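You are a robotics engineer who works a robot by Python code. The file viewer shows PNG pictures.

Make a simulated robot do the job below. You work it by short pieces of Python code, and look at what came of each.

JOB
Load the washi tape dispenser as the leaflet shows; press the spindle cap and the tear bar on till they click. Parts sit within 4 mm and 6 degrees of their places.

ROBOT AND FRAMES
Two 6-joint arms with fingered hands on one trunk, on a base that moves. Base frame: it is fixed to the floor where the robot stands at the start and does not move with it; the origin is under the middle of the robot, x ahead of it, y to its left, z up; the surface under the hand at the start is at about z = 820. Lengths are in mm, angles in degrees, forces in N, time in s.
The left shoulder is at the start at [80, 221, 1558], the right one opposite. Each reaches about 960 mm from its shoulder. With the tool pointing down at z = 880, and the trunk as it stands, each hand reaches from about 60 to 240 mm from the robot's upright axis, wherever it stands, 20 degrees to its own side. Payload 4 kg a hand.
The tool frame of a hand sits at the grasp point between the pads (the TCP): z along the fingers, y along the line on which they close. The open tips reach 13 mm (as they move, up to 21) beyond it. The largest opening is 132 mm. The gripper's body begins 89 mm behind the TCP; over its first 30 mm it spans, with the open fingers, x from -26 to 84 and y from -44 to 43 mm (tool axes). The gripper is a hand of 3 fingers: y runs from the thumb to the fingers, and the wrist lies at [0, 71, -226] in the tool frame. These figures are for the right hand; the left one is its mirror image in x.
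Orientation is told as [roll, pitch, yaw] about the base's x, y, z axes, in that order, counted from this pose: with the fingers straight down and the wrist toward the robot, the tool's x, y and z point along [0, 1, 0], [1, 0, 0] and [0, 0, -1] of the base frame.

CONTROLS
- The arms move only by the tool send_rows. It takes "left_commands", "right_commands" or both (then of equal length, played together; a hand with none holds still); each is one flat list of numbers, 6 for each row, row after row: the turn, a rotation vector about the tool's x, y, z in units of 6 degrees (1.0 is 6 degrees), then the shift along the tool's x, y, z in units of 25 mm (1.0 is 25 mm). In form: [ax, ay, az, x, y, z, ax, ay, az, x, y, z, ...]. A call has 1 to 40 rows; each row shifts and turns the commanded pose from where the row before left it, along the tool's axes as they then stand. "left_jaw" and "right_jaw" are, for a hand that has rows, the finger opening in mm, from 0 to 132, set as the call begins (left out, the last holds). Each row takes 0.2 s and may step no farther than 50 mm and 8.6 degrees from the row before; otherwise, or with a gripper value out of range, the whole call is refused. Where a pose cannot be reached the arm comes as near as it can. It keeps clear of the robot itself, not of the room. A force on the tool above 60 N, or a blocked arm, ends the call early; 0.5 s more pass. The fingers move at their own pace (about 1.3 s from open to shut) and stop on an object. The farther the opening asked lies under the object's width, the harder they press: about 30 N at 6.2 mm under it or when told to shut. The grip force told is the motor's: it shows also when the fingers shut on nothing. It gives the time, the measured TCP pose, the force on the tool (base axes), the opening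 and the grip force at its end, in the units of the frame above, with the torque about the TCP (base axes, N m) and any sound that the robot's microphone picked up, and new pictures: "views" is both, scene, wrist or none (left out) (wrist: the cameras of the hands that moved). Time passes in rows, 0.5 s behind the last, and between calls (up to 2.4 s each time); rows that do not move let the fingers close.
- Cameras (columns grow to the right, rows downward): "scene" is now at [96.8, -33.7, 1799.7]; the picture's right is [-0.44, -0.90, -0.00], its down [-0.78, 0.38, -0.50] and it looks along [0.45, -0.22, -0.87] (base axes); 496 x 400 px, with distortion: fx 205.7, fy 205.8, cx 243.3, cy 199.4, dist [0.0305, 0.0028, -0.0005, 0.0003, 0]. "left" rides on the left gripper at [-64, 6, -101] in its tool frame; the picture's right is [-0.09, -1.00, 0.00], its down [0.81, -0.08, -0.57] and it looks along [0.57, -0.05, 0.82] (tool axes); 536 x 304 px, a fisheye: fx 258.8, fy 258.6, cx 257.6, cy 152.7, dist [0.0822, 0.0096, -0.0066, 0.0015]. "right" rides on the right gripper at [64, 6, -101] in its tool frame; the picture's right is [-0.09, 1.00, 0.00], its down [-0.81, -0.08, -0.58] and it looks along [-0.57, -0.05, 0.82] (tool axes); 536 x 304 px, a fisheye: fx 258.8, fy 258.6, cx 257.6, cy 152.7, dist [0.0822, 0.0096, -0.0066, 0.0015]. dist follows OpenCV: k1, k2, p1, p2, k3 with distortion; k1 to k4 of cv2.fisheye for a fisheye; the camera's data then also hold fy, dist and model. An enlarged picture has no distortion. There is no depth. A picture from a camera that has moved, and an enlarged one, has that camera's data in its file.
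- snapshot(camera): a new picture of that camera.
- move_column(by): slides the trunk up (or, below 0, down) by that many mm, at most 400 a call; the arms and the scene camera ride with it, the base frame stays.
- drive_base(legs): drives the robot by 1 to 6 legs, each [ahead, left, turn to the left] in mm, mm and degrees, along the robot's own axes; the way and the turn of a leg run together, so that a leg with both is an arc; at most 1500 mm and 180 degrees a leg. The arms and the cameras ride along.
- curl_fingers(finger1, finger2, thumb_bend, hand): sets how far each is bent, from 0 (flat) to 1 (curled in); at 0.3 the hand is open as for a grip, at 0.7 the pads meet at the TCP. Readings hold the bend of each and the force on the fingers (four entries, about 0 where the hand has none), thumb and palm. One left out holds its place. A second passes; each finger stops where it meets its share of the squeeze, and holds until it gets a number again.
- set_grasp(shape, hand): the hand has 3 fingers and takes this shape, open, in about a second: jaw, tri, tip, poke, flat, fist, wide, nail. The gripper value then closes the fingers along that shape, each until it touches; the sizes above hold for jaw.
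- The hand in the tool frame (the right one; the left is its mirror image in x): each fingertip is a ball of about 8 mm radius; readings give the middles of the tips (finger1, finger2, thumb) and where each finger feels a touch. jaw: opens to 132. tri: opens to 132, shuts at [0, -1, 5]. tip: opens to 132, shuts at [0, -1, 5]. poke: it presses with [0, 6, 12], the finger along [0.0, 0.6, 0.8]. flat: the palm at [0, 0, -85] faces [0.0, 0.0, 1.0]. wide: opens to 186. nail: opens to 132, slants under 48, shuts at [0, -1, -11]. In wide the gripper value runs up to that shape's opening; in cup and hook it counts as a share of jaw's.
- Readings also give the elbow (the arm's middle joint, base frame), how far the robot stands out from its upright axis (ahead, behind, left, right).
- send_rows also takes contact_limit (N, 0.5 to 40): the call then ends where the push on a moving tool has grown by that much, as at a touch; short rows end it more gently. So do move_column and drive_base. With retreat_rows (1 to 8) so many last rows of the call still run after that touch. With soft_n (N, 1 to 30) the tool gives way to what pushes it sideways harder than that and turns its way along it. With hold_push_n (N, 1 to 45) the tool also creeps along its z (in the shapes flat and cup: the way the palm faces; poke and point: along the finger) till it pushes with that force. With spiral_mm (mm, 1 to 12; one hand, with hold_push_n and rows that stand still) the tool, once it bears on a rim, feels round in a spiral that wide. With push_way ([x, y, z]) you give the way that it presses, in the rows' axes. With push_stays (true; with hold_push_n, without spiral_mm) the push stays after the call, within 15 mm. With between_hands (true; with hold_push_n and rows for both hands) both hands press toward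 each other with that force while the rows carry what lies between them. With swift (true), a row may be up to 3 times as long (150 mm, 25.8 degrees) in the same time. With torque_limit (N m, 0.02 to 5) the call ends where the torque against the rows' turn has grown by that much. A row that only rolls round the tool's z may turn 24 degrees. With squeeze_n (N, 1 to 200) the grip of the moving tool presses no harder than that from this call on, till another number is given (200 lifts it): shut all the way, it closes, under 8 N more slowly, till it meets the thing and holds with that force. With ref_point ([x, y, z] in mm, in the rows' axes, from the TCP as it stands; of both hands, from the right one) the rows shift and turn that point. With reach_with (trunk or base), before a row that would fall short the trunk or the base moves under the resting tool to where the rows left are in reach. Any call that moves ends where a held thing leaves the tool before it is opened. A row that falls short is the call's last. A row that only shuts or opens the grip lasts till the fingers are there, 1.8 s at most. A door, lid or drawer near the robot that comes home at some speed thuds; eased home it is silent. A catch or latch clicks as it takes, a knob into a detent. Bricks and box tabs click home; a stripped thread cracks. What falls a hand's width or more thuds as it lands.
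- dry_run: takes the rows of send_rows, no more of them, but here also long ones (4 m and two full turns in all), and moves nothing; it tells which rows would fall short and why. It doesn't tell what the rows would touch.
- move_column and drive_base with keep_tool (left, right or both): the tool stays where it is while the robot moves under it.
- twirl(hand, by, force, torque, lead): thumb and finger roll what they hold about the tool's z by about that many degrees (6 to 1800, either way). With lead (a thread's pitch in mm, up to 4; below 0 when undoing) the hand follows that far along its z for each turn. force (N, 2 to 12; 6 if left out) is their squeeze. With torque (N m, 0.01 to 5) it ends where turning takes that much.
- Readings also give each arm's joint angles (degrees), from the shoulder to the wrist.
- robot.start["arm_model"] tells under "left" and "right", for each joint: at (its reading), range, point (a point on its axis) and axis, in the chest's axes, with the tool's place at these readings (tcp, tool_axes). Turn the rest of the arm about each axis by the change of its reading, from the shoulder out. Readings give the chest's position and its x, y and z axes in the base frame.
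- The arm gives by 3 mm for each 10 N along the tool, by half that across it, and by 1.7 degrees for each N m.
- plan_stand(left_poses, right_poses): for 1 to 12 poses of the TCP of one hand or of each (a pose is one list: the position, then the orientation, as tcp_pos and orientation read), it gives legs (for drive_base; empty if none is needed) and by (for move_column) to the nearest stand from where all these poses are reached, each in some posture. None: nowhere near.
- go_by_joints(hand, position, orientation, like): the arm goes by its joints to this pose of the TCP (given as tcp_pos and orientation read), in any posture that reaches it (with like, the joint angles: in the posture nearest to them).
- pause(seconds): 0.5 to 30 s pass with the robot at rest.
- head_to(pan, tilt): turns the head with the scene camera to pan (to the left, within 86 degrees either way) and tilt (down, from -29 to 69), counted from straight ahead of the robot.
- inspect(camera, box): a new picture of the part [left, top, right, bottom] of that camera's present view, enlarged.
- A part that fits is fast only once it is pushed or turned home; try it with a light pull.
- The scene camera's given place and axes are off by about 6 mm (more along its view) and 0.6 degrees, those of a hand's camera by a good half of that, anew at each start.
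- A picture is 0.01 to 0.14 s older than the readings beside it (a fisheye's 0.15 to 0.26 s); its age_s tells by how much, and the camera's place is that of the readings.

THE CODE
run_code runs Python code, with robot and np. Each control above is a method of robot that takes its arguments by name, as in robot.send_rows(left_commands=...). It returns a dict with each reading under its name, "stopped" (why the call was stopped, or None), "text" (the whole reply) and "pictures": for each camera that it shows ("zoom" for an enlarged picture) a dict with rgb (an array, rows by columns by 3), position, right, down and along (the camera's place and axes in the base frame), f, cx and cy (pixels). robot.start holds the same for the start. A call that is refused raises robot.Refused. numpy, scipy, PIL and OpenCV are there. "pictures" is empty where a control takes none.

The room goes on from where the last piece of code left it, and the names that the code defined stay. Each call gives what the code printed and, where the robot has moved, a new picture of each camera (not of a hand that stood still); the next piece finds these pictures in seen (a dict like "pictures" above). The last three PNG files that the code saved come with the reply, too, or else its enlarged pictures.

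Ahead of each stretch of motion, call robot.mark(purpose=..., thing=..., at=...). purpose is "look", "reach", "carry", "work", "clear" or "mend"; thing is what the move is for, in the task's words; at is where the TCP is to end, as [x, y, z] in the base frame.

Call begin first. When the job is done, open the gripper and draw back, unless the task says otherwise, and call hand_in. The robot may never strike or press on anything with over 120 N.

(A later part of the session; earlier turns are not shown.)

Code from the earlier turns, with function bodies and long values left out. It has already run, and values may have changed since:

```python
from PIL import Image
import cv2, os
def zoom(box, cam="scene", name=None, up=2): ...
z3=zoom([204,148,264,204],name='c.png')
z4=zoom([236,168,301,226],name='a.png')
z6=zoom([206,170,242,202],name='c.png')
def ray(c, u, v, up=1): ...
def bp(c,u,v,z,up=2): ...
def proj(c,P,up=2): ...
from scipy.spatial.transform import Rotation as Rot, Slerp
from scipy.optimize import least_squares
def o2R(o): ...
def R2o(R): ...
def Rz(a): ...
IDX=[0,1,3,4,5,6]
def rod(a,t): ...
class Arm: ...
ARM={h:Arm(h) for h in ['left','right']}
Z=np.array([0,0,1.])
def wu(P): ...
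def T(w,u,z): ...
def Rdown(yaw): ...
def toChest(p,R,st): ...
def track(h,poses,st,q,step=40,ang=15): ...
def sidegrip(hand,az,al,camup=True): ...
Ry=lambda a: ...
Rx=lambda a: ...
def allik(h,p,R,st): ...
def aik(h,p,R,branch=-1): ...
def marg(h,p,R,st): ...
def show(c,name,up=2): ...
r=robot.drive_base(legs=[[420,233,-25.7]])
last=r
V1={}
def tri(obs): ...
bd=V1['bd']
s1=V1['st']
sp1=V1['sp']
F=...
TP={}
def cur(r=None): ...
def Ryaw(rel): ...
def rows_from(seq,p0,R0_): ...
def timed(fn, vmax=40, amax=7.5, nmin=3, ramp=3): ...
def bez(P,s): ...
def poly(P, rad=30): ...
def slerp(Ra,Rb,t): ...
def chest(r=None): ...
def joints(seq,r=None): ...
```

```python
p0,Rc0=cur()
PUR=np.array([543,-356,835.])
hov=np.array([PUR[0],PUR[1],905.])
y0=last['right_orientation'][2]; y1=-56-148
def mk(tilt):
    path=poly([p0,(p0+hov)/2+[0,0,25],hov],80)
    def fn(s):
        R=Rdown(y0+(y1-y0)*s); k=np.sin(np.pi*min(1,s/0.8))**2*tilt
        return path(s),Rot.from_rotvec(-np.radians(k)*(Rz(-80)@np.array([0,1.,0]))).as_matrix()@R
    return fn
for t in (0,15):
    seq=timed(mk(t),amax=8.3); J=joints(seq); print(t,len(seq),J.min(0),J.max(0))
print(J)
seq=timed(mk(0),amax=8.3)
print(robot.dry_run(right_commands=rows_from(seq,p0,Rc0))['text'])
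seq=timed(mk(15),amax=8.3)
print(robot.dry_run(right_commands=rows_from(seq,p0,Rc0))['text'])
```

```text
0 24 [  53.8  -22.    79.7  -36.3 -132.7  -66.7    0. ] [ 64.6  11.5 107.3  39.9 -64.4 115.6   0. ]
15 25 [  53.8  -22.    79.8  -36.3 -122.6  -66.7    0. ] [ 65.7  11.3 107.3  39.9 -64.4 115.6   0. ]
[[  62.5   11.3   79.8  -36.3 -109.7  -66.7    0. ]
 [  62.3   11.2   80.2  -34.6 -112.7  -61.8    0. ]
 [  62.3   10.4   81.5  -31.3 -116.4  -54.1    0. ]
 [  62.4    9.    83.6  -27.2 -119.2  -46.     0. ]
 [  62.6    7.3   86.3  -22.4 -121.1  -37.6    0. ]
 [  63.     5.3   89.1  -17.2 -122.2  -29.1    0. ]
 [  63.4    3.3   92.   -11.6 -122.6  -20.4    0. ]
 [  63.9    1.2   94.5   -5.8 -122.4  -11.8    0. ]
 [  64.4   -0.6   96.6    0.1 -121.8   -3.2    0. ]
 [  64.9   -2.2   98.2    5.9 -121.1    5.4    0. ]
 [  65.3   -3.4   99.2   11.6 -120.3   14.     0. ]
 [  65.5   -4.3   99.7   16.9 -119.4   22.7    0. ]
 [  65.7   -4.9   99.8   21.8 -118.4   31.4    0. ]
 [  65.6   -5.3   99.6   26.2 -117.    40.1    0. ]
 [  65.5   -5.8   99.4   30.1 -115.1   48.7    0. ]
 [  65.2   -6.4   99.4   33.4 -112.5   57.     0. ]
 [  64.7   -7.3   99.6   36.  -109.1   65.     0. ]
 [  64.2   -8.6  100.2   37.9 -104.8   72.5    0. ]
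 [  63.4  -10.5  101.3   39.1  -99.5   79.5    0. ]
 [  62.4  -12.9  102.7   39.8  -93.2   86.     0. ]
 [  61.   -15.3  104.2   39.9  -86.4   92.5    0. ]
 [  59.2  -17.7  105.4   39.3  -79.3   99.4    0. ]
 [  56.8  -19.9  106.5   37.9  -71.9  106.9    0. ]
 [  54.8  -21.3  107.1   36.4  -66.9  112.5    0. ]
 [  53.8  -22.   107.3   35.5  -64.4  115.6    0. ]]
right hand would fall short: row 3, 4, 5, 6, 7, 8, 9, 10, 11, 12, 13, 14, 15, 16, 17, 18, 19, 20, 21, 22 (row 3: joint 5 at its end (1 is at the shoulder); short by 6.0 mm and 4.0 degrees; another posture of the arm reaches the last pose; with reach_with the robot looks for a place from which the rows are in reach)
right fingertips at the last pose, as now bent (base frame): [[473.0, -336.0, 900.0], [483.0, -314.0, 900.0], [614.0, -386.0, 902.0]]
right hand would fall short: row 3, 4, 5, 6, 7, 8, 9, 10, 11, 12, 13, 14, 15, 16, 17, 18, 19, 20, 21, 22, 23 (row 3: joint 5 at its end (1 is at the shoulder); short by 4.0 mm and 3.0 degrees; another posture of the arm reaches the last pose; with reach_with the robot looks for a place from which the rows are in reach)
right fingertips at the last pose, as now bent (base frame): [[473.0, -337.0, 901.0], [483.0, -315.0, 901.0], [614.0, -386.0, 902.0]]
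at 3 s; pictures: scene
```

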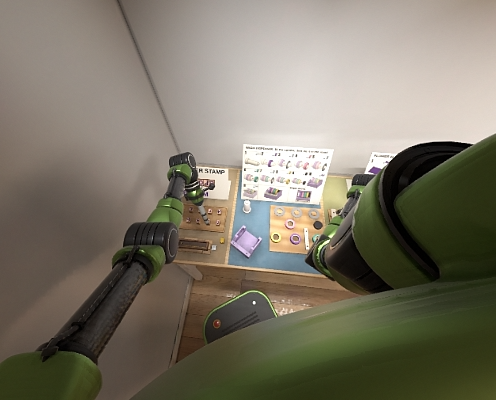

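```python
def mk(tilt):
    path=poly([p0,(p0+hov)/2+[0,0,15],hov],80)
    def fn(s):
        R=Rdown(y0+(y1-y0)*s); k=np.interp(s,[0,0.1,0.2,0.33,0.48,0.6,0.72,0.85,1],[0,0.5,0.85,1,0.95,0.72,0.35,0.05,0])*tilt
        return path(s),Rot.from_rotvec(-np.radians(k)*(Rz(-88)@np.array([0,1.,0]))).as_matrix()@R
    return fn
for t in (24,28,32):
    seq=timed(mk(t),amax=8.3); J=joints(seq); print(t,len(seq),J.min(0),J.max(0))
seq=timed(mk(30),amax=8.3); J=joints(seq)
for (p,R),q in zip(seq,J): print(wu(p),'cam',wu(p+R@[84,6,-101]),'f',wu(p+R@[0,60,10]),'t',wu(p+R@[0,-60,10]),q[3:6])
print(robot.dry_run(right_commands=rows_from(seq,p0,Rc0))['text'])
```

```text
24 25 [  53.8  -22.    81.2  -36.2 -111.5  -66.4    0. ] [ 65.2  10.4 107.3  39.9 -64.4 115.6   0. ]
28 26 [  53.8  -22.    81.3  -36.2 -109.1  -66.5    0. ] [ 65.2  10.3 107.3  39.9 -64.4 115.6   0. ]
32 26 [  53.8  -22.    81.4  -36.2 -108.5  -66.5    0. ] [ 65.3  10.2 107.3  39.9 -64.4 115.6   0. ]
[649.3  32.4 940.8] cam [ 611.2  110.3 1039.7] f [702.   61.4 931.7] t [597.1   3.1 930. ] [ -36.2 -108.4  -66.5]
[648.1  37.6 940.7] cam [ 610.6  120.9 1035.2] f [703.1  62.4 933.7] t [594.5  11.7 927.8] [ -34.5 -108.7  -61.2]
[646.3  45.3 940.5] cam [ 610.4  135.9 1028.8] f [704.1  64.  937.5] t [591.5  24.8 923.8] [ -31.5 -108.6  -53.2]
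[644.5  53.2 940.3] cam [ 611.1  149.7 1023.1] f [704.   65.6 942. ] t [589.4  38.  919.3] [ -28.1 -107.9  -45.1]
[642.4  61.9 940. ] cam [ 614.   162.6 1019.8] f [702.7  67.4 946.5] t [587.9  52.9 914.7] [ -24.1 -107.5  -37. ]
[640.4  70.7 939.8] cam [ 616.9  174.2 1017.4] f [700.1  69.4 951.3] t [587.5  67.8 910. ] [ -19.8 -106.2  -29. ]
[638.3  80.  939.6] cam [ 621.6  184.3 1017.9] f [696.5  71.5 955. ] t [587.6  83.9 906.1] [ -15.1 -105.6  -21.4]
[636.   90.  939.2] cam [ 627.6  192.7 1021. ] f [691.7  73.7 957.4] t [588.2 101.3 903.4] [ -10.1 -105.6  -14. ]
[633.7  99.9 938.7] cam [ 632.7  199.7 1024.4] f [685.9  76.3 959.2] t [589.8 118.3 900.8] [  -4.9 -104.7   -6.8]
[631.4 110.  938. ] cam [ 638.5  204.5 1029.1] f [679.4  79.1 959.1] t [591.8 135.5 899.5] [   0.3 -104.3    0.2]
[629. 120. 937.] cam [ 644.5  207.2 1034.2] f [672.2  82.3 957.3] t [594.1 152.6 899.2] [   5.5 -104.2    7.2]
[626.7 130.1 935.7] cam [ 649.4  208.7 1038.7] f [664.3  86.2 954.7] t [597.3 168.9 899.2] [  10.6 -103.3   14.1]
[624.4 140.  934.2] cam [ 653.9  208.6 1042.5] f [656.   90.7 950.9] t [600.8 184.3 899.9] [  15.6 -102.3   21. ]
[622.2 149.5 932.6] cam [ 659.7  205.9 1045.3] f [647.6  95.7 945.3] t [604.1 198.7 901.8] [  20.2 -102.4   28.3]
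[620.  159.  930.7] cam [ 664.4  202.5 1046.6] f [638.7 101.7 939.5] t [608.  212.  903.6] [  24.5 -101.7   35.7]
[617.9 168.1 928.7] cam [ 669.   197.9 1046.2] f [629.7 108.6 933.2] t [612.  224.  905.5] [  28.4 -100.9   43.3]
[615.9 176.9 926.6] cam [ 673.7  192.3 1043.8] f [620.6 116.2 926.8] t [616.  234.6 907.3] [  31.7 -100.4   51.2]
[613.9 185.6 924.4] cam [ 677.1  186.7 1039.7] f [611.2 125.  920.8] t [620.3 244.  908.4] [ 34.6 -99.1  59.3]
[611.8 194.5 921.8] cam [ 678.5  181.5 1034.5] f [601.4 134.9 915.4] t [625.  252.4 908.5] [ 37.  -96.9  67.3]
[609.8 203.6 919.2] cam [ 677.6  177.2 1028.7] f [591.4 146.2 910.7] t [629.9 259.8 907.7] [ 38.7 -93.6  75.1]
[607.7 212.6 916.4] cam [ 675.2  173.5 1022.3] f [581.7 158.5 906.8] t [634.6 266.2 906.1] [ 39.7 -90.   83.2]
[605.5 221.9 913.7] cam [ 669.9  171.4 1016.6] f [572.3 172.  903.6] t [639.1 271.6 903.7] [ 39.9 -85.2  91. ]
[603.3 231.7 910.8] cam [ 660.4  171.9 1013.1] f [563.3 186.9 900.6] t [643.5 276.2 901. ] [ 39.4 -78.5  98.3]
[601.  241.4 907.9] cam [ 649.8  173.6 1009.5] f [555.2 202.7 897.7] t [647.  279.9 898. ] [ 38.  -71.5 106.4]
[599.5 247.9 906. ] cam [ 642.2  175.5 1007.2] f [550.2 213.7 895.9] t [648.9 282.  896. ] [ 36.5 -66.8 112.4]
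[598.8 251.1 905. ] cam [ 638.2  176.7 1006. ] f [547.9 219.3 895. ] t [649.7 282.9 895. ] [ 35.5 -64.4 115.6]
every row is in reach
right fingertips at the last pose, as now bent (base frame): [[473.0, -337.0, 901.0], [483.0, -315.0, 901.0], [614.0, -386.0, 902.0]]
at 3 s; pictures: scene
```

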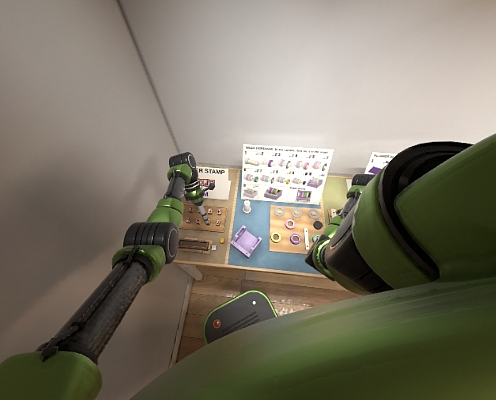

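```python
def brief(r):
    print('t',r['time'],'stopped',r['stopped'],'\n tcp',r['right_tcp_pos'],'ori',r['right_orientation'],'F',r['right_force'],'T',r['right_torque'],'\n width',r['right_width'],'grip',r['right_gripper_force'],'tips',r['right_fingertips'],'ff',r['right_finger forces'],'\n q',r['right_joint angles'],'chest',r['chest position'])
    for l in r['text'].split('\n'):
        if not any(l.startswith(k) for k in ['left_','right_tcp','right_ori','right_force','right_torque','right_width','right_gripper','right_shape','right_bend','right_finger','right_joint','right_elbow','time','trunk','robot x','stands','chest','head']): print('  >',l)
def send(seq,jaw=None,start=None,**kw):
    global last
    p,R=start or cur()
    a=dict(right_commands=rows_from(seq,p,R),**kw)
    if jaw is not None: a['right_jaw']=float(jaw)
    r=robot.send_rows(**a); last=r; brief(r); return r
def mark(p,t,at): robot.mark(purpose=p,thing=t,at=[round(float(x),1) for x in at])
mark("reach","purple washi roll",PUR)
r=send(seq,jaw=66)
print(R2o(seq[-1][1]),seq[-1][0])
```

```text
t 9.4 stopped None 
 tcp [546.8, -355.3, 905.0] ori [0.2, -0.1, 156.2] F [0.3, 0.5, -0.1] T [0.03, -0.02, 0.01] 
 width 65.2 grip 0.1 tips [[12.3, 41.5, 5.2], [-11.4, 41.3, 5.0], [0.2, -42.7, 4.3]] ff [0.0, 0.1, 0.1, 0.1, 0.1, 0.1] 
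 q [53.6, -22.4, 0.0, 107.8, 35.5, -64.4, 115.4] chest [457.2, 132.3, 1557.8]
  > right joints allow a turn about the tool's z of: [20.0, -80.0]
[  0.   0. 156.] [ 543. -356.  905.]
at 9 s; pictures: scene, right
```

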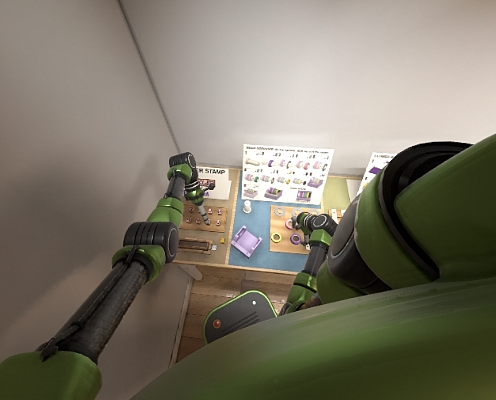

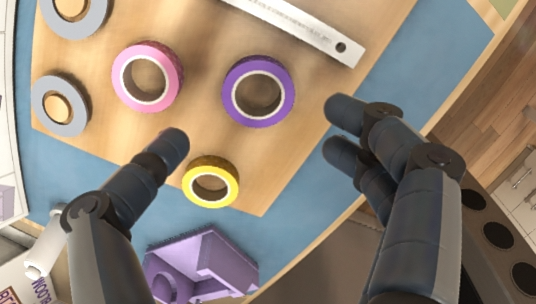

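```python
np.set_printoptions(precision=2,suppress=True,linewidth=160)
def snap(cam='right'):
    r=robot.snapshot(camera=cam); return r['pictures'][cam]
def zat(P,half=45,cam='right',base=None,name=None):
    base=base or snap(cam)
    u,v=proj(base,P,1)[0]; H,Wd=base['rgb'].shape[:2]
    hw=half; hh=half*H/Wd
    box=[u-hw,v-hh,u+hw,v+hh]
    dx=max(0,-box[0])-max(0,box[2]-Wd); dy=max(0,-box[1])-max(0,box[3]-H)
    box=[int(round(x)) for x in (box[0]+dx,box[1]+dy,box[2]+dx,box[3]+dy)]
    return zoom(box,cam,name)
H1=snap(); print({a:(b if a!='rgb' else b.shape) for a,b in H1.items()})
Hp=zat([543,-356,840],80,base=H1,name='a.png'); print({a:(b if a!='rgb' else b.shape) for a,b in Hp.items()})
Hs=zat([828,-337,865],80,base=H1,name='b.png')
Hs1=zat([686,-432,838],70,base=H1,name='c.png')
```

```text
{'position': array([ 515.1, -411.3, 1006.1]), 'right': array([-0.87,  0.49,  0.  ]), 'down': array([0.4 , 0.72, 0.57]), 'along': array([ 0.28,  0.5 , -0.82]), 'f': 258.8, 'cx': 257.6, 'cy': 152.7, 'fy': 258.6, 'dist': array([ 0.08,  0.01, -0.01,  0.  ]), 'model': 'fisheye', 'age_s': 0.258, 'rgb': (304, 536, 3)}
{'position': array([ 515.1, -411.3, 1006.1]), 'right': array([-0.87,  0.49,  0.  ]), 'down': array([0.4 , 0.72, 0.57]), 'along': array([ 0.28,  0.5 , -0.82]), 'f': 806.3, 'cx': 255.8, 'cy': 484.7, 'age_s': 0.258, 'rgb': (536, 536, 3)}
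at 9 s; pictures: a.png, b.png, c.png
```

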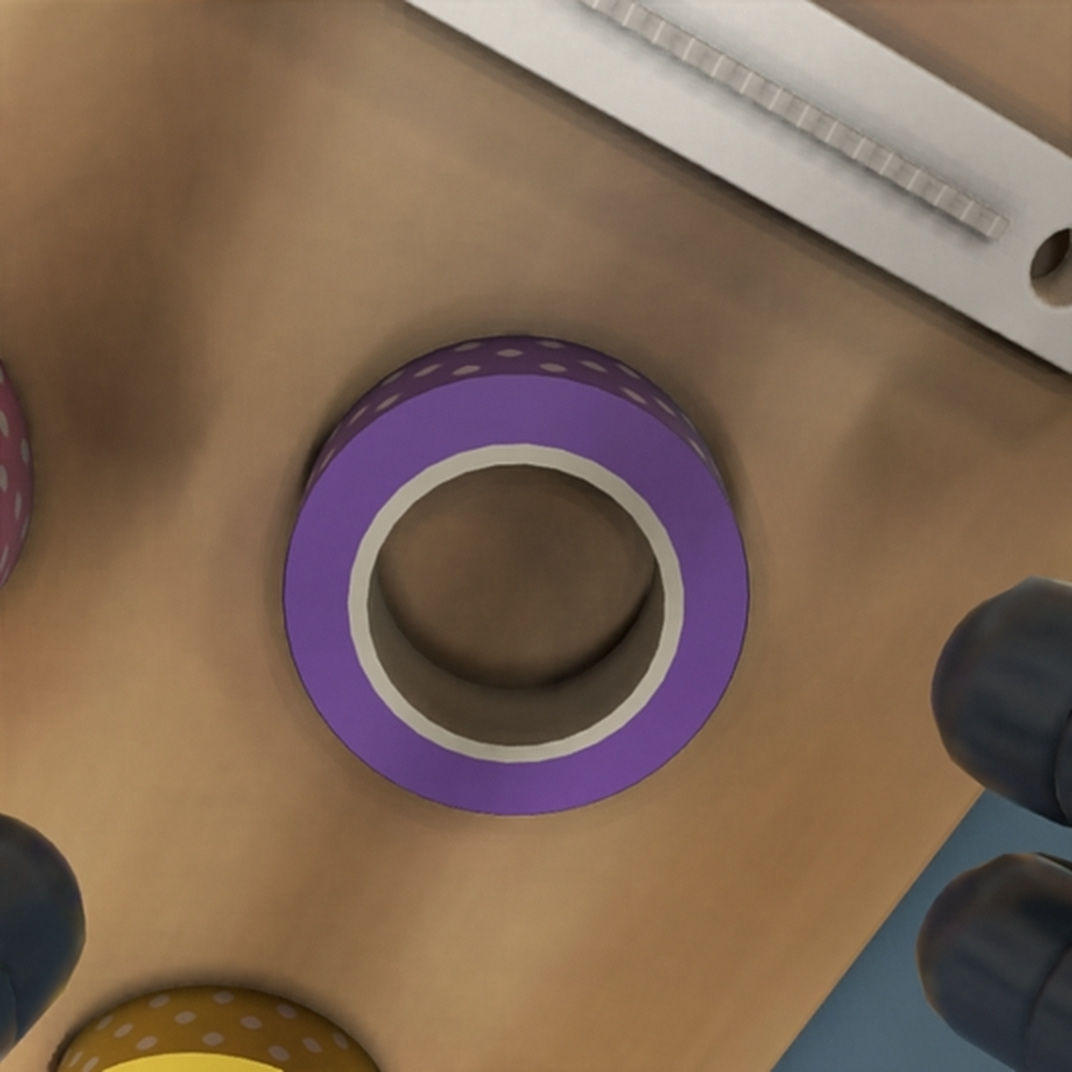

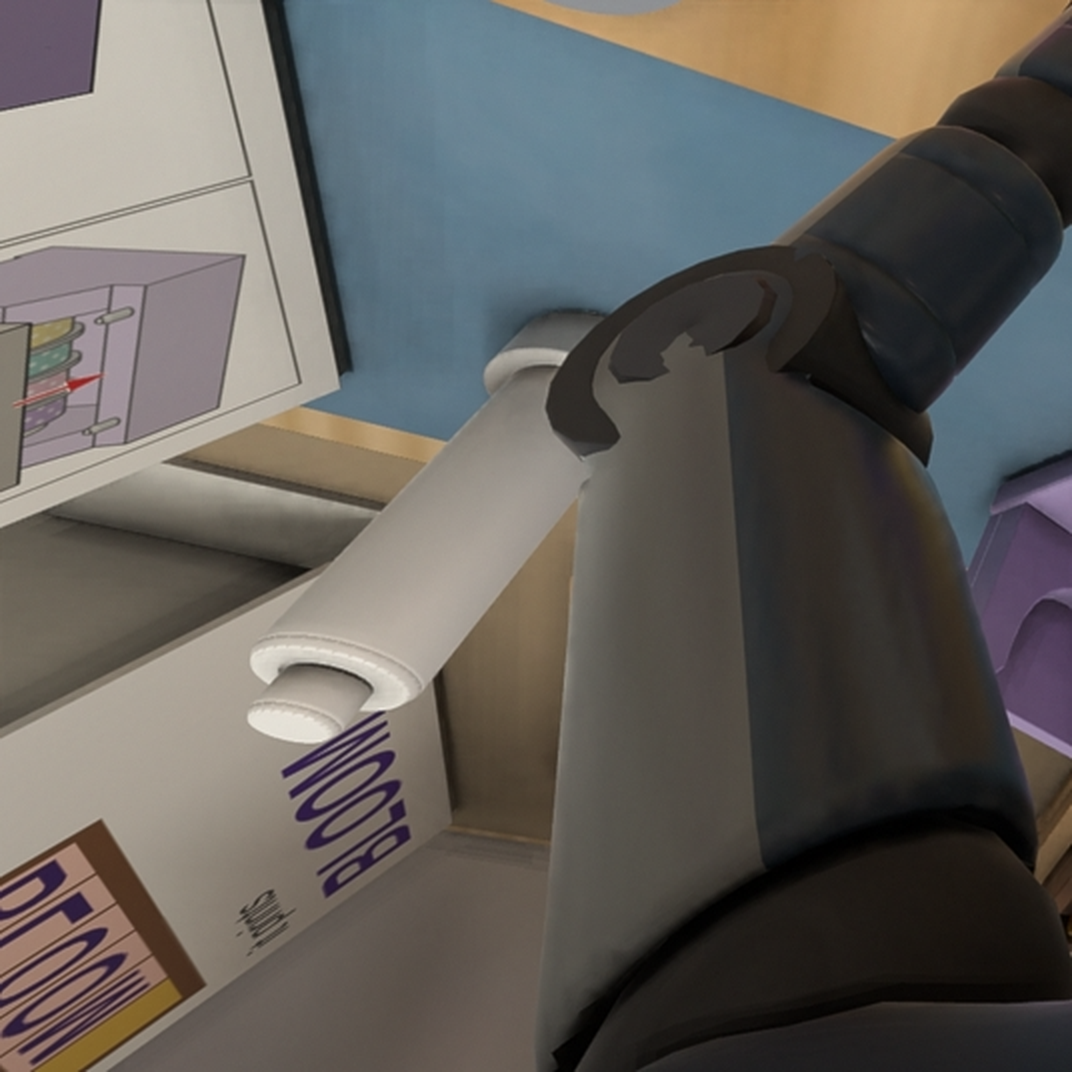

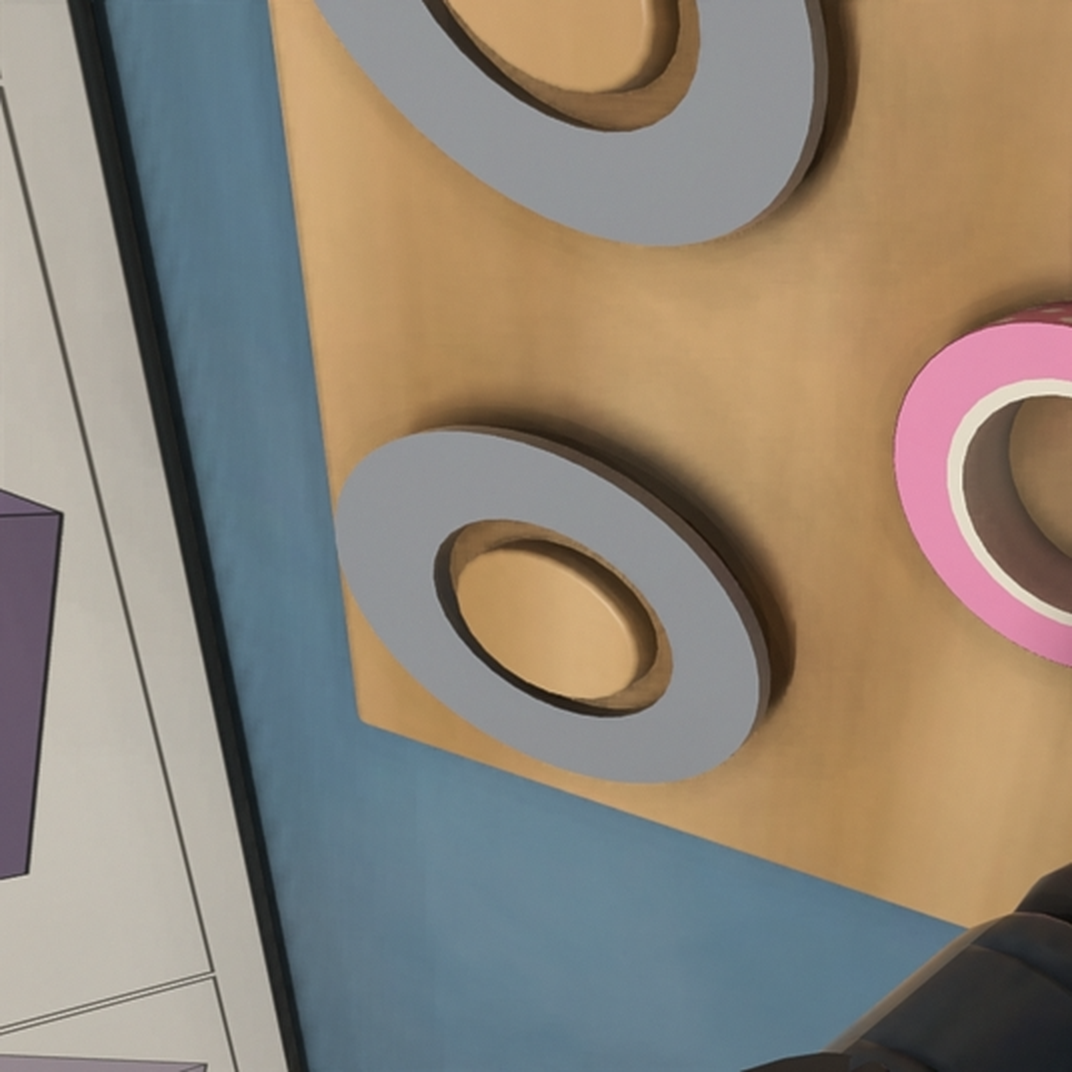

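```python
from scipy.ndimage import map_coordinates, gaussian_filter
def basis(n):
    n=np.array(n,float)/np.linalg.norm(n); a=np.cross(n,[0,1.,0]) if abs(n[1])<0.9 else np.cross(n,[1.,0,0]); a/=np.linalg.norm(a)
    if abs(n[2])>0.9: a=np.array([1.,0,0])-n*n[0]; a/=np.linalg.norm(a)
    return a,np.cross(n,a),n
def circ(C,r,n=Z,th=None):
    a,b,n=basis(n); th=np.linspace(0,2*np.pi,90,endpoint=False) if th is None else th
    return np.array(C,float)+r*(np.cos(th)[:,None]*a+np.sin(th)[:,None]*b)
def edges(c,C,r,band=2.0,n=Z,sign=0,th=None,minG=6):
    # returns pixel edge points near circle; sign>0: brighter outward
    th=np.linspace(0,2*np.pi,90,endpoint=False) if th is None else th
    im=gaussian_filter(c['rgb'].astype(float),(0.8,0.8,0)); H,Wd=im.shape[:2]
    rs=np.linspace(r-band,r+band,61); UV=np.stack([proj(c,circ(C,x,n,th),1) for x in rs],1)
    pr=np.stack([map_coordinates(im[...,k],[UV[...,1],UV[...,0]],order=1,mode='nearest') for k in range(3)],-1)
    pr=gaussian_filter(pr,(0,1.5,0))
    step=np.linalg.norm(UV[:,1]-UV[:,0],axis=1)[:,None]
    g=np.gradient(pr,axis=1); G=np.linalg.norm(g,axis=-1)/step
    if sign: G=G*((g.sum(-1)*sign)>0)
    out=[]
    for i in range(len(th)):
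        j=int(np.argmax(G[i]))
        if 1<j<59 and G[i,j]>minG and 1<UV[i,j,0]<Wd-2 and 1<UV[i,j,1]<H-2:
            w=np.clip(G[i]-0.6*G[i,j],0,None); lo=j; hi=j
            while lo>0 and w[lo-1]>0: lo-=1
            while hi<60 and w[hi+1]>0: hi+=1
            out.append((UV[i,lo:hi+1]*w[lo:hi+1,None]).sum(0)/w[lo:hi+1].sum())
    return np.array(out)
def rays(c,uv):
    D=np.array([ray(c,u,v,1)[1] for u,v in uv]); return np.array(c['position'],float),D
def cres(o,D,C,r,n=Z):
    t=((C-o)@n)/(D@n); return np.linalg.norm(o+D*t[:,None]-C,axis=1)-r
def fitc(c,C,r,band=3,sign=0,th=None,free='r',its=3,minG=6,ret=False):
    C=np.array(C,float)
    for k in range(its):
        uv=edges(c,C,r,band if k==0 else min(band,1.0),sign=sign,th=th,minG=minG); o,D=rays(c,uv)
        if free=='r': f=lambda x:cres(o,D,np.r_[x[:2],C[2]],x[2]); x0=np.r_[C[:2],r]
        elif free=='z': f=lambda x:cres(o,D,x,r); x0=C
        else: f=lambda x:cres(o,D,np.r_[x[:2],C[2]],r); x0=C[:2]
        s=least_squares(f,x0,loss='cauchy',f_scale=0.15)
        if free=='r': C=np.r_[s.x[:2],C[2]]; r=s.x[2]
        elif free=='z': C=s.x
        else: C=np.r_[s.x,C[2]]
    res=f(s.x); ok=np.abs(res)<0.3
    out=(C,round(r,2),int(ok.sum()),round(float(np.std(res[ok])),3))
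    return out+(uv[ok],) if ret else out
def overlay(c,curves,name,up=2,pts=[]):
    im=cv2.resize(c['rgb'].astype(np.uint8),None,fx=up,fy=up,interpolation=cv2.INTER_CUBIC)
    for P in curves:
        for u,v in proj(c,P,up):
            if abs(u)<5000 and abs(v)<5000: cv2.circle(im,(int(round(u)),int(round(v))),1,(255,0,0),-1)
    for P in pts:
        u,v=proj(c,P,up)[0]; cv2.drawMarker(im,(int(round(u)),int(round(v))),(0,255,0),cv2.MARKER_CROSS,12,1)
    Image.fromarray(im).save(name)
g=bp(Hp,516,603,842); print(g)
print('core out',fitc(Hp,g,18,band=1.2,sign=-1)); print('core in',fitc(Hp,g,16,band=1.2,sign=1)); print('OD',fitc(Hp,g,25,band=1.5))
p,R=cur(); tips=[p+R@np.array(t) for t in last['right_fingertips']]
Ht=zoom([130,60,400,240],'right')
o=np.array(Ht['position'])
overlay(Ht,[circ(t,8,t-o) for t in tips],'a.png',pts=tips)
print(tri([(Hp,516,603),(bd,463,551)]),tri([(Hs,293,720),(sp1,496,272)]),tri([(Hs1,553,617),(bd,247,178)]))
```

```text
[ 546.78 -352.84  842.  ]
core out (array([ 547.32, -351.95,  842.  ]), np.float64(18.0), 90, 0.025)
core in (array([ 547.32, -351.95,  842.  ]), np.float64(15.95), 90, 0.023)
OD (array([ 547.29, -351.9 ,  842.  ]), np.float64(24.83), 83, 0.039)
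(array([ 544.05, -353.76,  845.6 ]), np.float64(2.050673541427381)) (array([ 826.13, -334.49,  914.29]), np.float64(0.532814049152603)) (array([ 684.28, -427.97,  846.38]), np.float64(0.08087056077277469))
at 9 s; pictures: a.png
```

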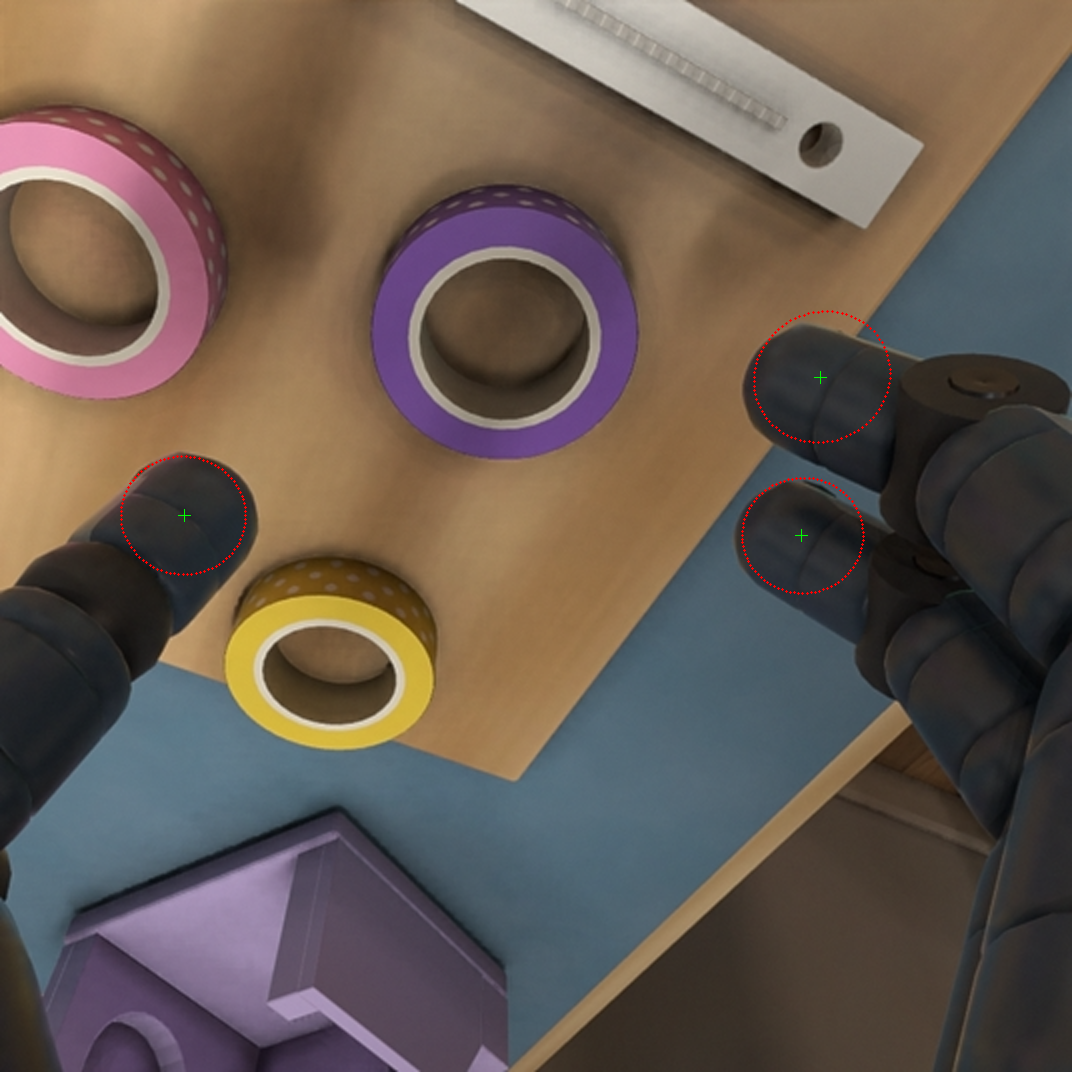

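```python
def arc_towards(c,C,half=60,away=False,n=50):
    d=np.array(c['position'])-C; a=np.arctan2(d[1],d[0])+(np.pi if away else 0); return a+np.radians(np.linspace(-half,half,n))
def fitz(c,C,r,th,band=1.5,sign=0,minG=3):
    C=np.array(C,float)
    for k in range(3):
        uv=edges(c,C,r,band,sign=sign,th=th,minG=minG); o,D=rays(c,uv)
        s=least_squares(lambda x:cres(o,D,np.r_[C[:2],x[0]],r),[C[2]],loss='cauchy',f_scale=0.15); C[2]=s.x[0]; band=0.8
    return C[2],len(uv),np.std(s.fun)
Cp=np.array([547.32,-351.95,842])
print('bottom',fitz(Hp,[*Cp[:2],828],24.83,arc_towards(Hp,Cp,50)), fitz(Hp,[*Cp[:2],828],15.95,arc_towards(Hp,Cp,50,True)))
Hy=zat([622,-302,842],45,base=H1); Hk=zat([606,-404,842],50,base=H1)
for n,c,g in [('yel',Hy,[623,-299,842]),('pink',Hk,[607,-403,842])]:
    f=fitc(c,g,18,band=4,sign=-1,free='xy'); print(n,fitc(c,f[0],18,band=1,sign=-1,free='z'))
g=bp(Hs1,553,617,840)
f=fitc(Hs1,g,28,band=3); print('s1 OD',f); print('s1 ID',fitc(Hs1,f[0],16,band=1.5))
overlay(Hs1,[circ(f[0],f[1]),circ(f[0]-[0,0,3],f[1]),circ(f[0],16)],'a.png')
overlay(Hp,[circ(Cp,24.83),circ(Cp-[0,0,15],24.83)],'b.png')
```

```text
bottom (np.float64(826.2763642213663), 50, np.float64(0.2639676851775066)) (np.float64(827.3895963535867), 50, np.float64(0.1561276379697268))
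yel (array([ 624.98, -298.41,  842.13]), 18, 90, 0.03)
pink (array([ 609.1 , -401.78,  842.35]), 18, 90, 0.026)
s1 OD (array([ 691.69, -427.95,  840.  ]), np.float64(28.14), 86, 0.055)
s1 ID (array([ 691.68, -427.93,  840.  ]), np.float64(15.88), 80, 0.033)
at 9 s; pictures: a.png, b.png
```

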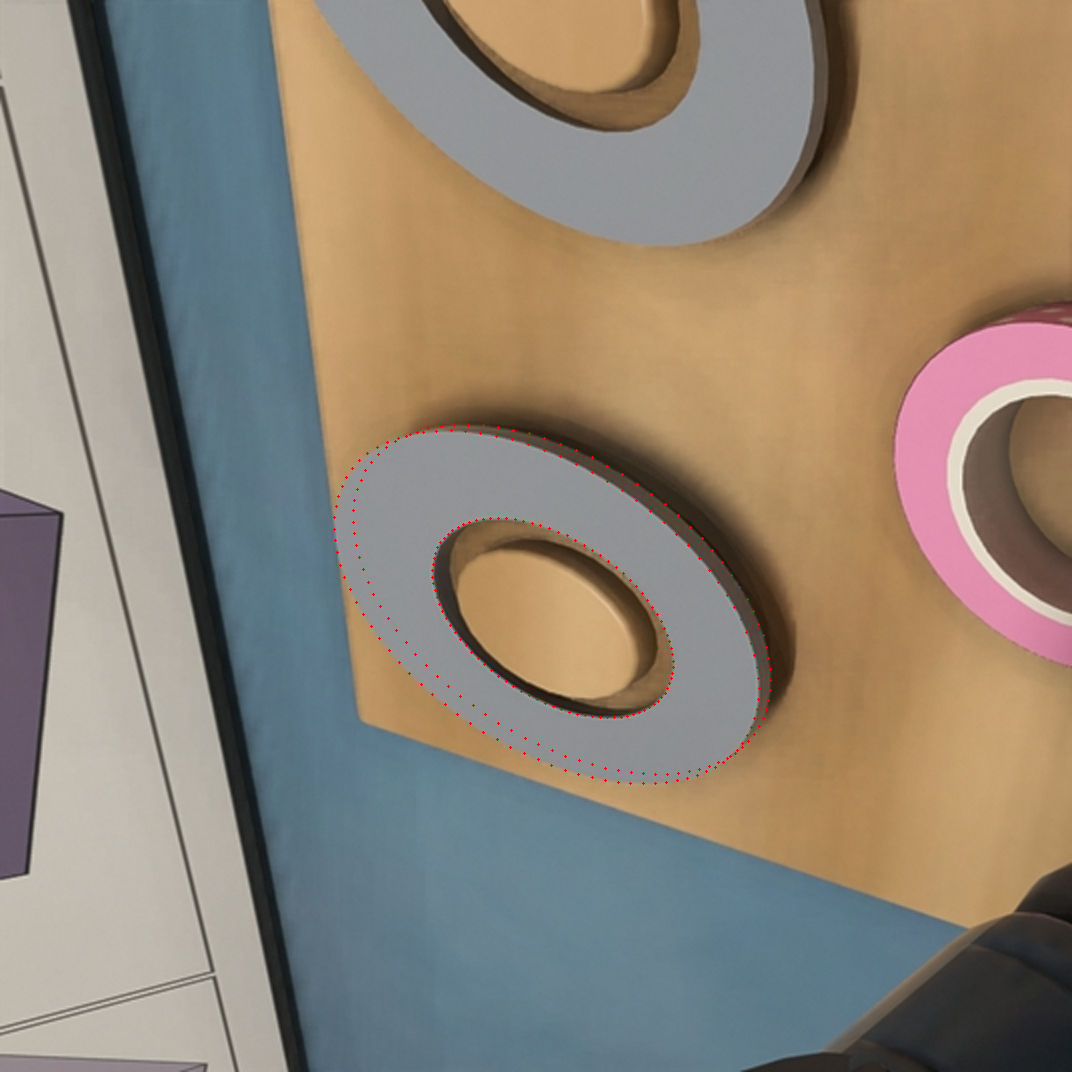

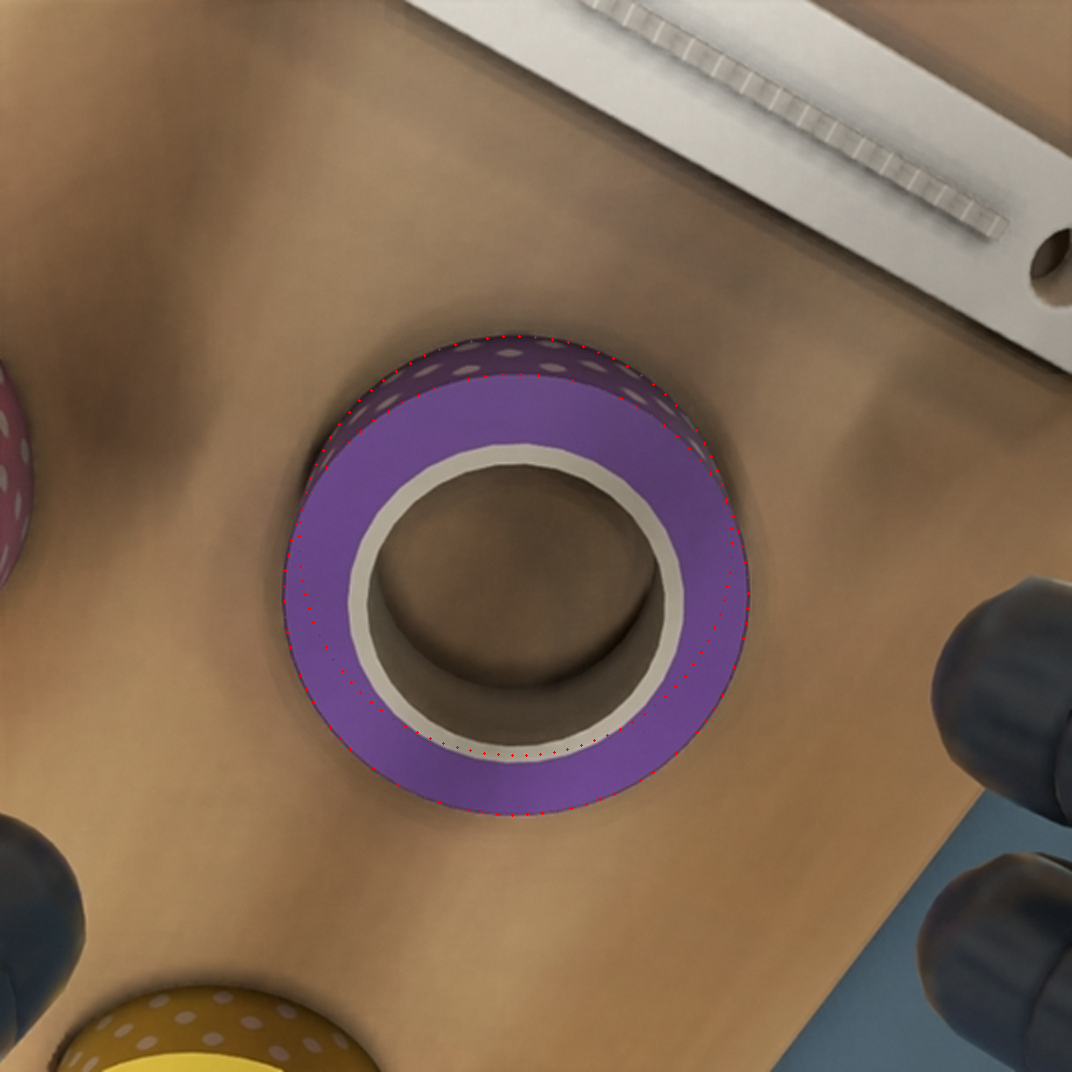

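```python
def line(pb,Rb=None,pa=None,Ra=None):
    p,R=cur(); pa=p if pa is None else np.array(pa,float); Ra=R if Ra is None else Ra; Rb=Ra if Rb is None else Rb; pb=np.array(pb,float)
    return lambda s:(pa+(pb-pa)*s,slerp(Ra,Rb,s))
Rp=Ryaw(-148)
tg=np.array([547.3,-351.95,841.5])-0.4*Rp[:,1]
mark("reach","purple washi roll",tg)
r=send(timed(line(tg,Rp),vmax=15),contact_limit=3)
print(tg)
H2=snap(); Hp2=zat([547.3,-352,842],100,base=H2,name='a.png')
f=fitc(Hp2,[547.3,-352,842],18,band=1.5,sign=-1,free='z'); print(f)
```

```text
t 12.5 stopped None 
 tcp [547.8, -352.1, 842.8] ori [0.1, -0.2, 155.9] F [0.3, 0.1, -0.8] T [0.03, 0.02, -0.01] 
 width 65.2 grip 0.1 tips [[12.3, 41.5, 5.2], [-11.4, 41.3, 5.0], [0.2, -42.7, 4.3]] ff [0.1, 0.0, 0.0, 0.1, 0.1, 0.1] 
 q [53.0, -20.2, 0.0, 95.4, 38.7, -55.6, 109.3] chest [457.3, 132.2, 1557.8]
  > right joints allow a turn about the tool's z of: [30.0, -110.0]
[ 547.67 -352.11  841.5 ]
(array([ 547.59, -351.05,  838.81]), 18, 90, 0.029)
at 12 s; pictures: scene, right, a.png
```

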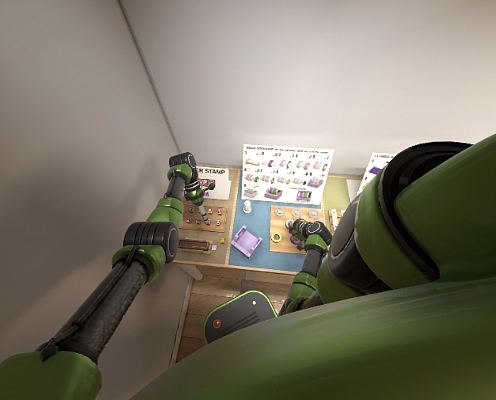

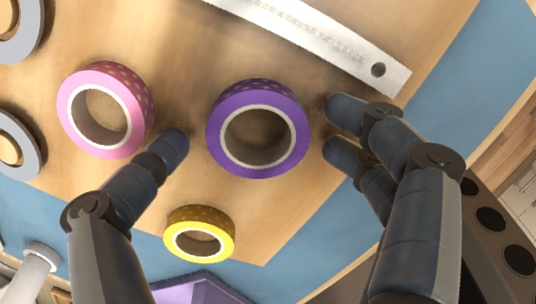

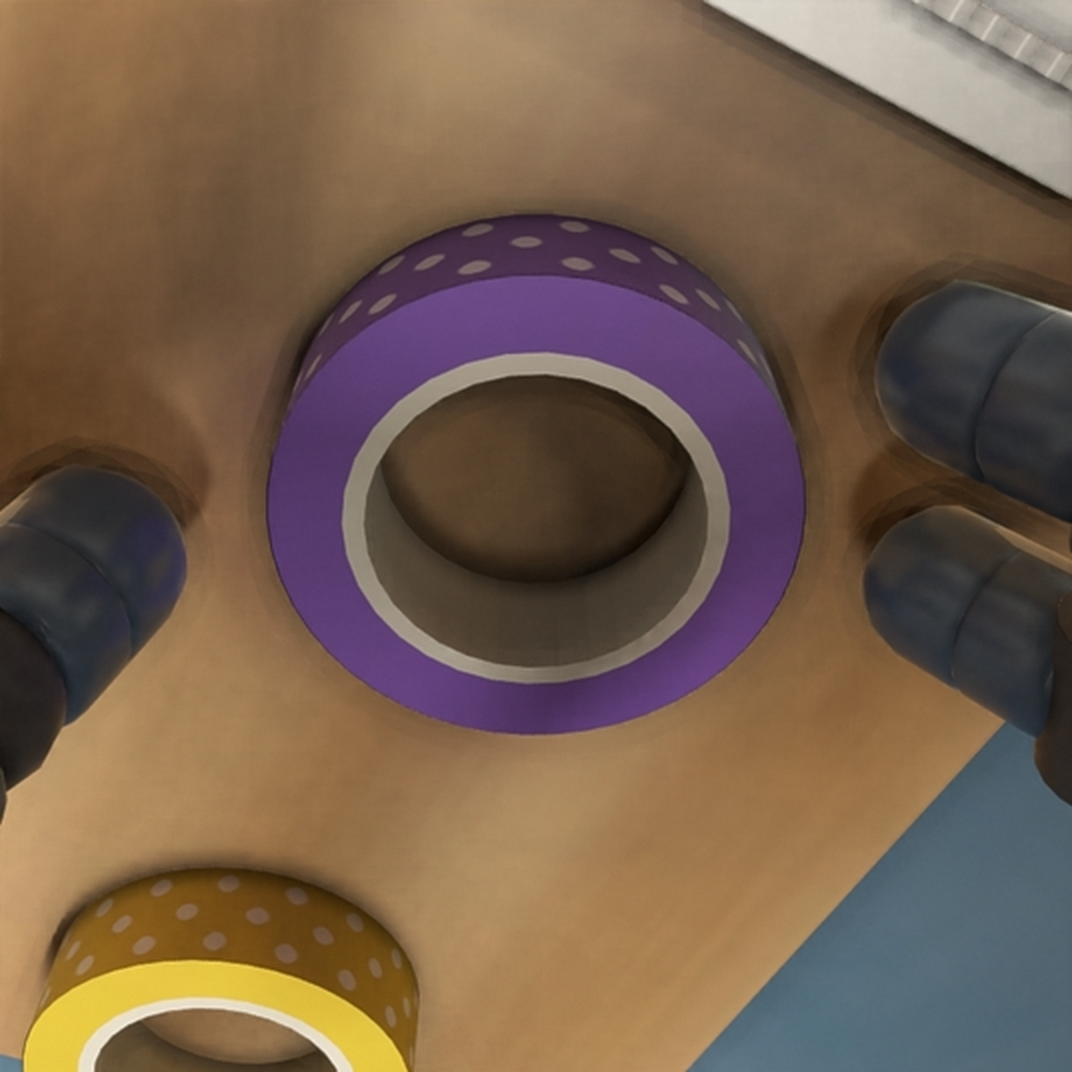

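```python
r=robot.snapshot(camera='right'); print(r['text'], list(r.keys()))
H2=r['pictures']['right']; print(H2['position'],H2['age_s'])
Hp2=zat([547.3,-352,842],100,base=H2)
f=fitc(Hp2,[547.3,-352,840],18,band=1.5,sign=-1,free='z'); print(f)
print(seen['right']['position'],seen['right']['age_s'])
```

```text
taken ['stopped', 'text', 'taken', 'pictures']
[ 516.1 -407.7  942.5] 0.232
(array([ 547.59, -351.05,  838.81]), 18, 90, 0.029)
[ 516.1 -407.7  942.5] 0.232
at 12 s; pictures: 042_zoom.png
```

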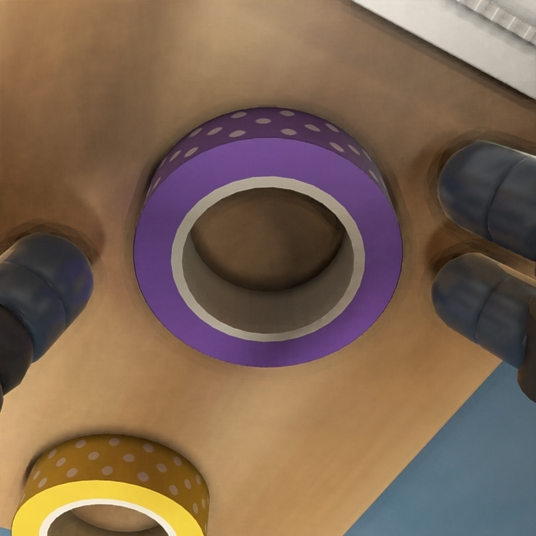

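```python
def hold(n=1,jaw=None,**kw):
    global last
    a=dict(right_commands=[0.0]*(6*n),**kw)
    if jaw is not None: a['right_jaw']=float(jaw)
    r=robot.send_rows(**a); last=r; brief(r); return r
r=hold(1,jaw=38,squeeze_n=12)
H3=snap(); Hp3=zat([547.3,-352,842],100,base=H3,name='a.png')
f=fitc(Hp3,[547.3,-352,841],18,band=1.5,sign=-1,free='z'); print(f,H3['position'])
p,R=cur(); print('in tool',R.T@(f[0]-p))
```

```text
t 13.7 stopped None 
 tcp [547.7, -352.4, 842.9] ori [0.0, -0.2, 155.9] F [-0.3, -0.3, 0.1] T [0.01, -0.02, -0.01] 
 width 44.4 grip 12.5 tips [[11.9, 30.1, 5.0], [-12.7, 29.5, 4.3], [-0.1, -29.1, 2.7]] ff [5.4, 4.9, 0.1, 0.1, 10.2, 0.1] 
 q [53.0, -20.2, 0.0, 95.4, 38.7, -55.6, 109.3] chest [457.2, 132.3, 1557.8]
  > right_mean force: [-0.19, -0.21, 0.0]
  > right_touch: [[9.1, 24.7, 4.5], [-10.5, 24.2, 5.2], [-0.4, -23.5, 2.7]]
  > right joints allow a turn about the tool's z of: [30.0, -110.0]
(array([ 546.74, -351.46,  842.65]), 18, 90, 0.141) [ 516.  -408.   942.6]
in tool [-0.47  1.26  0.26]
at 14 s; pictures: scene, right, a.png
```

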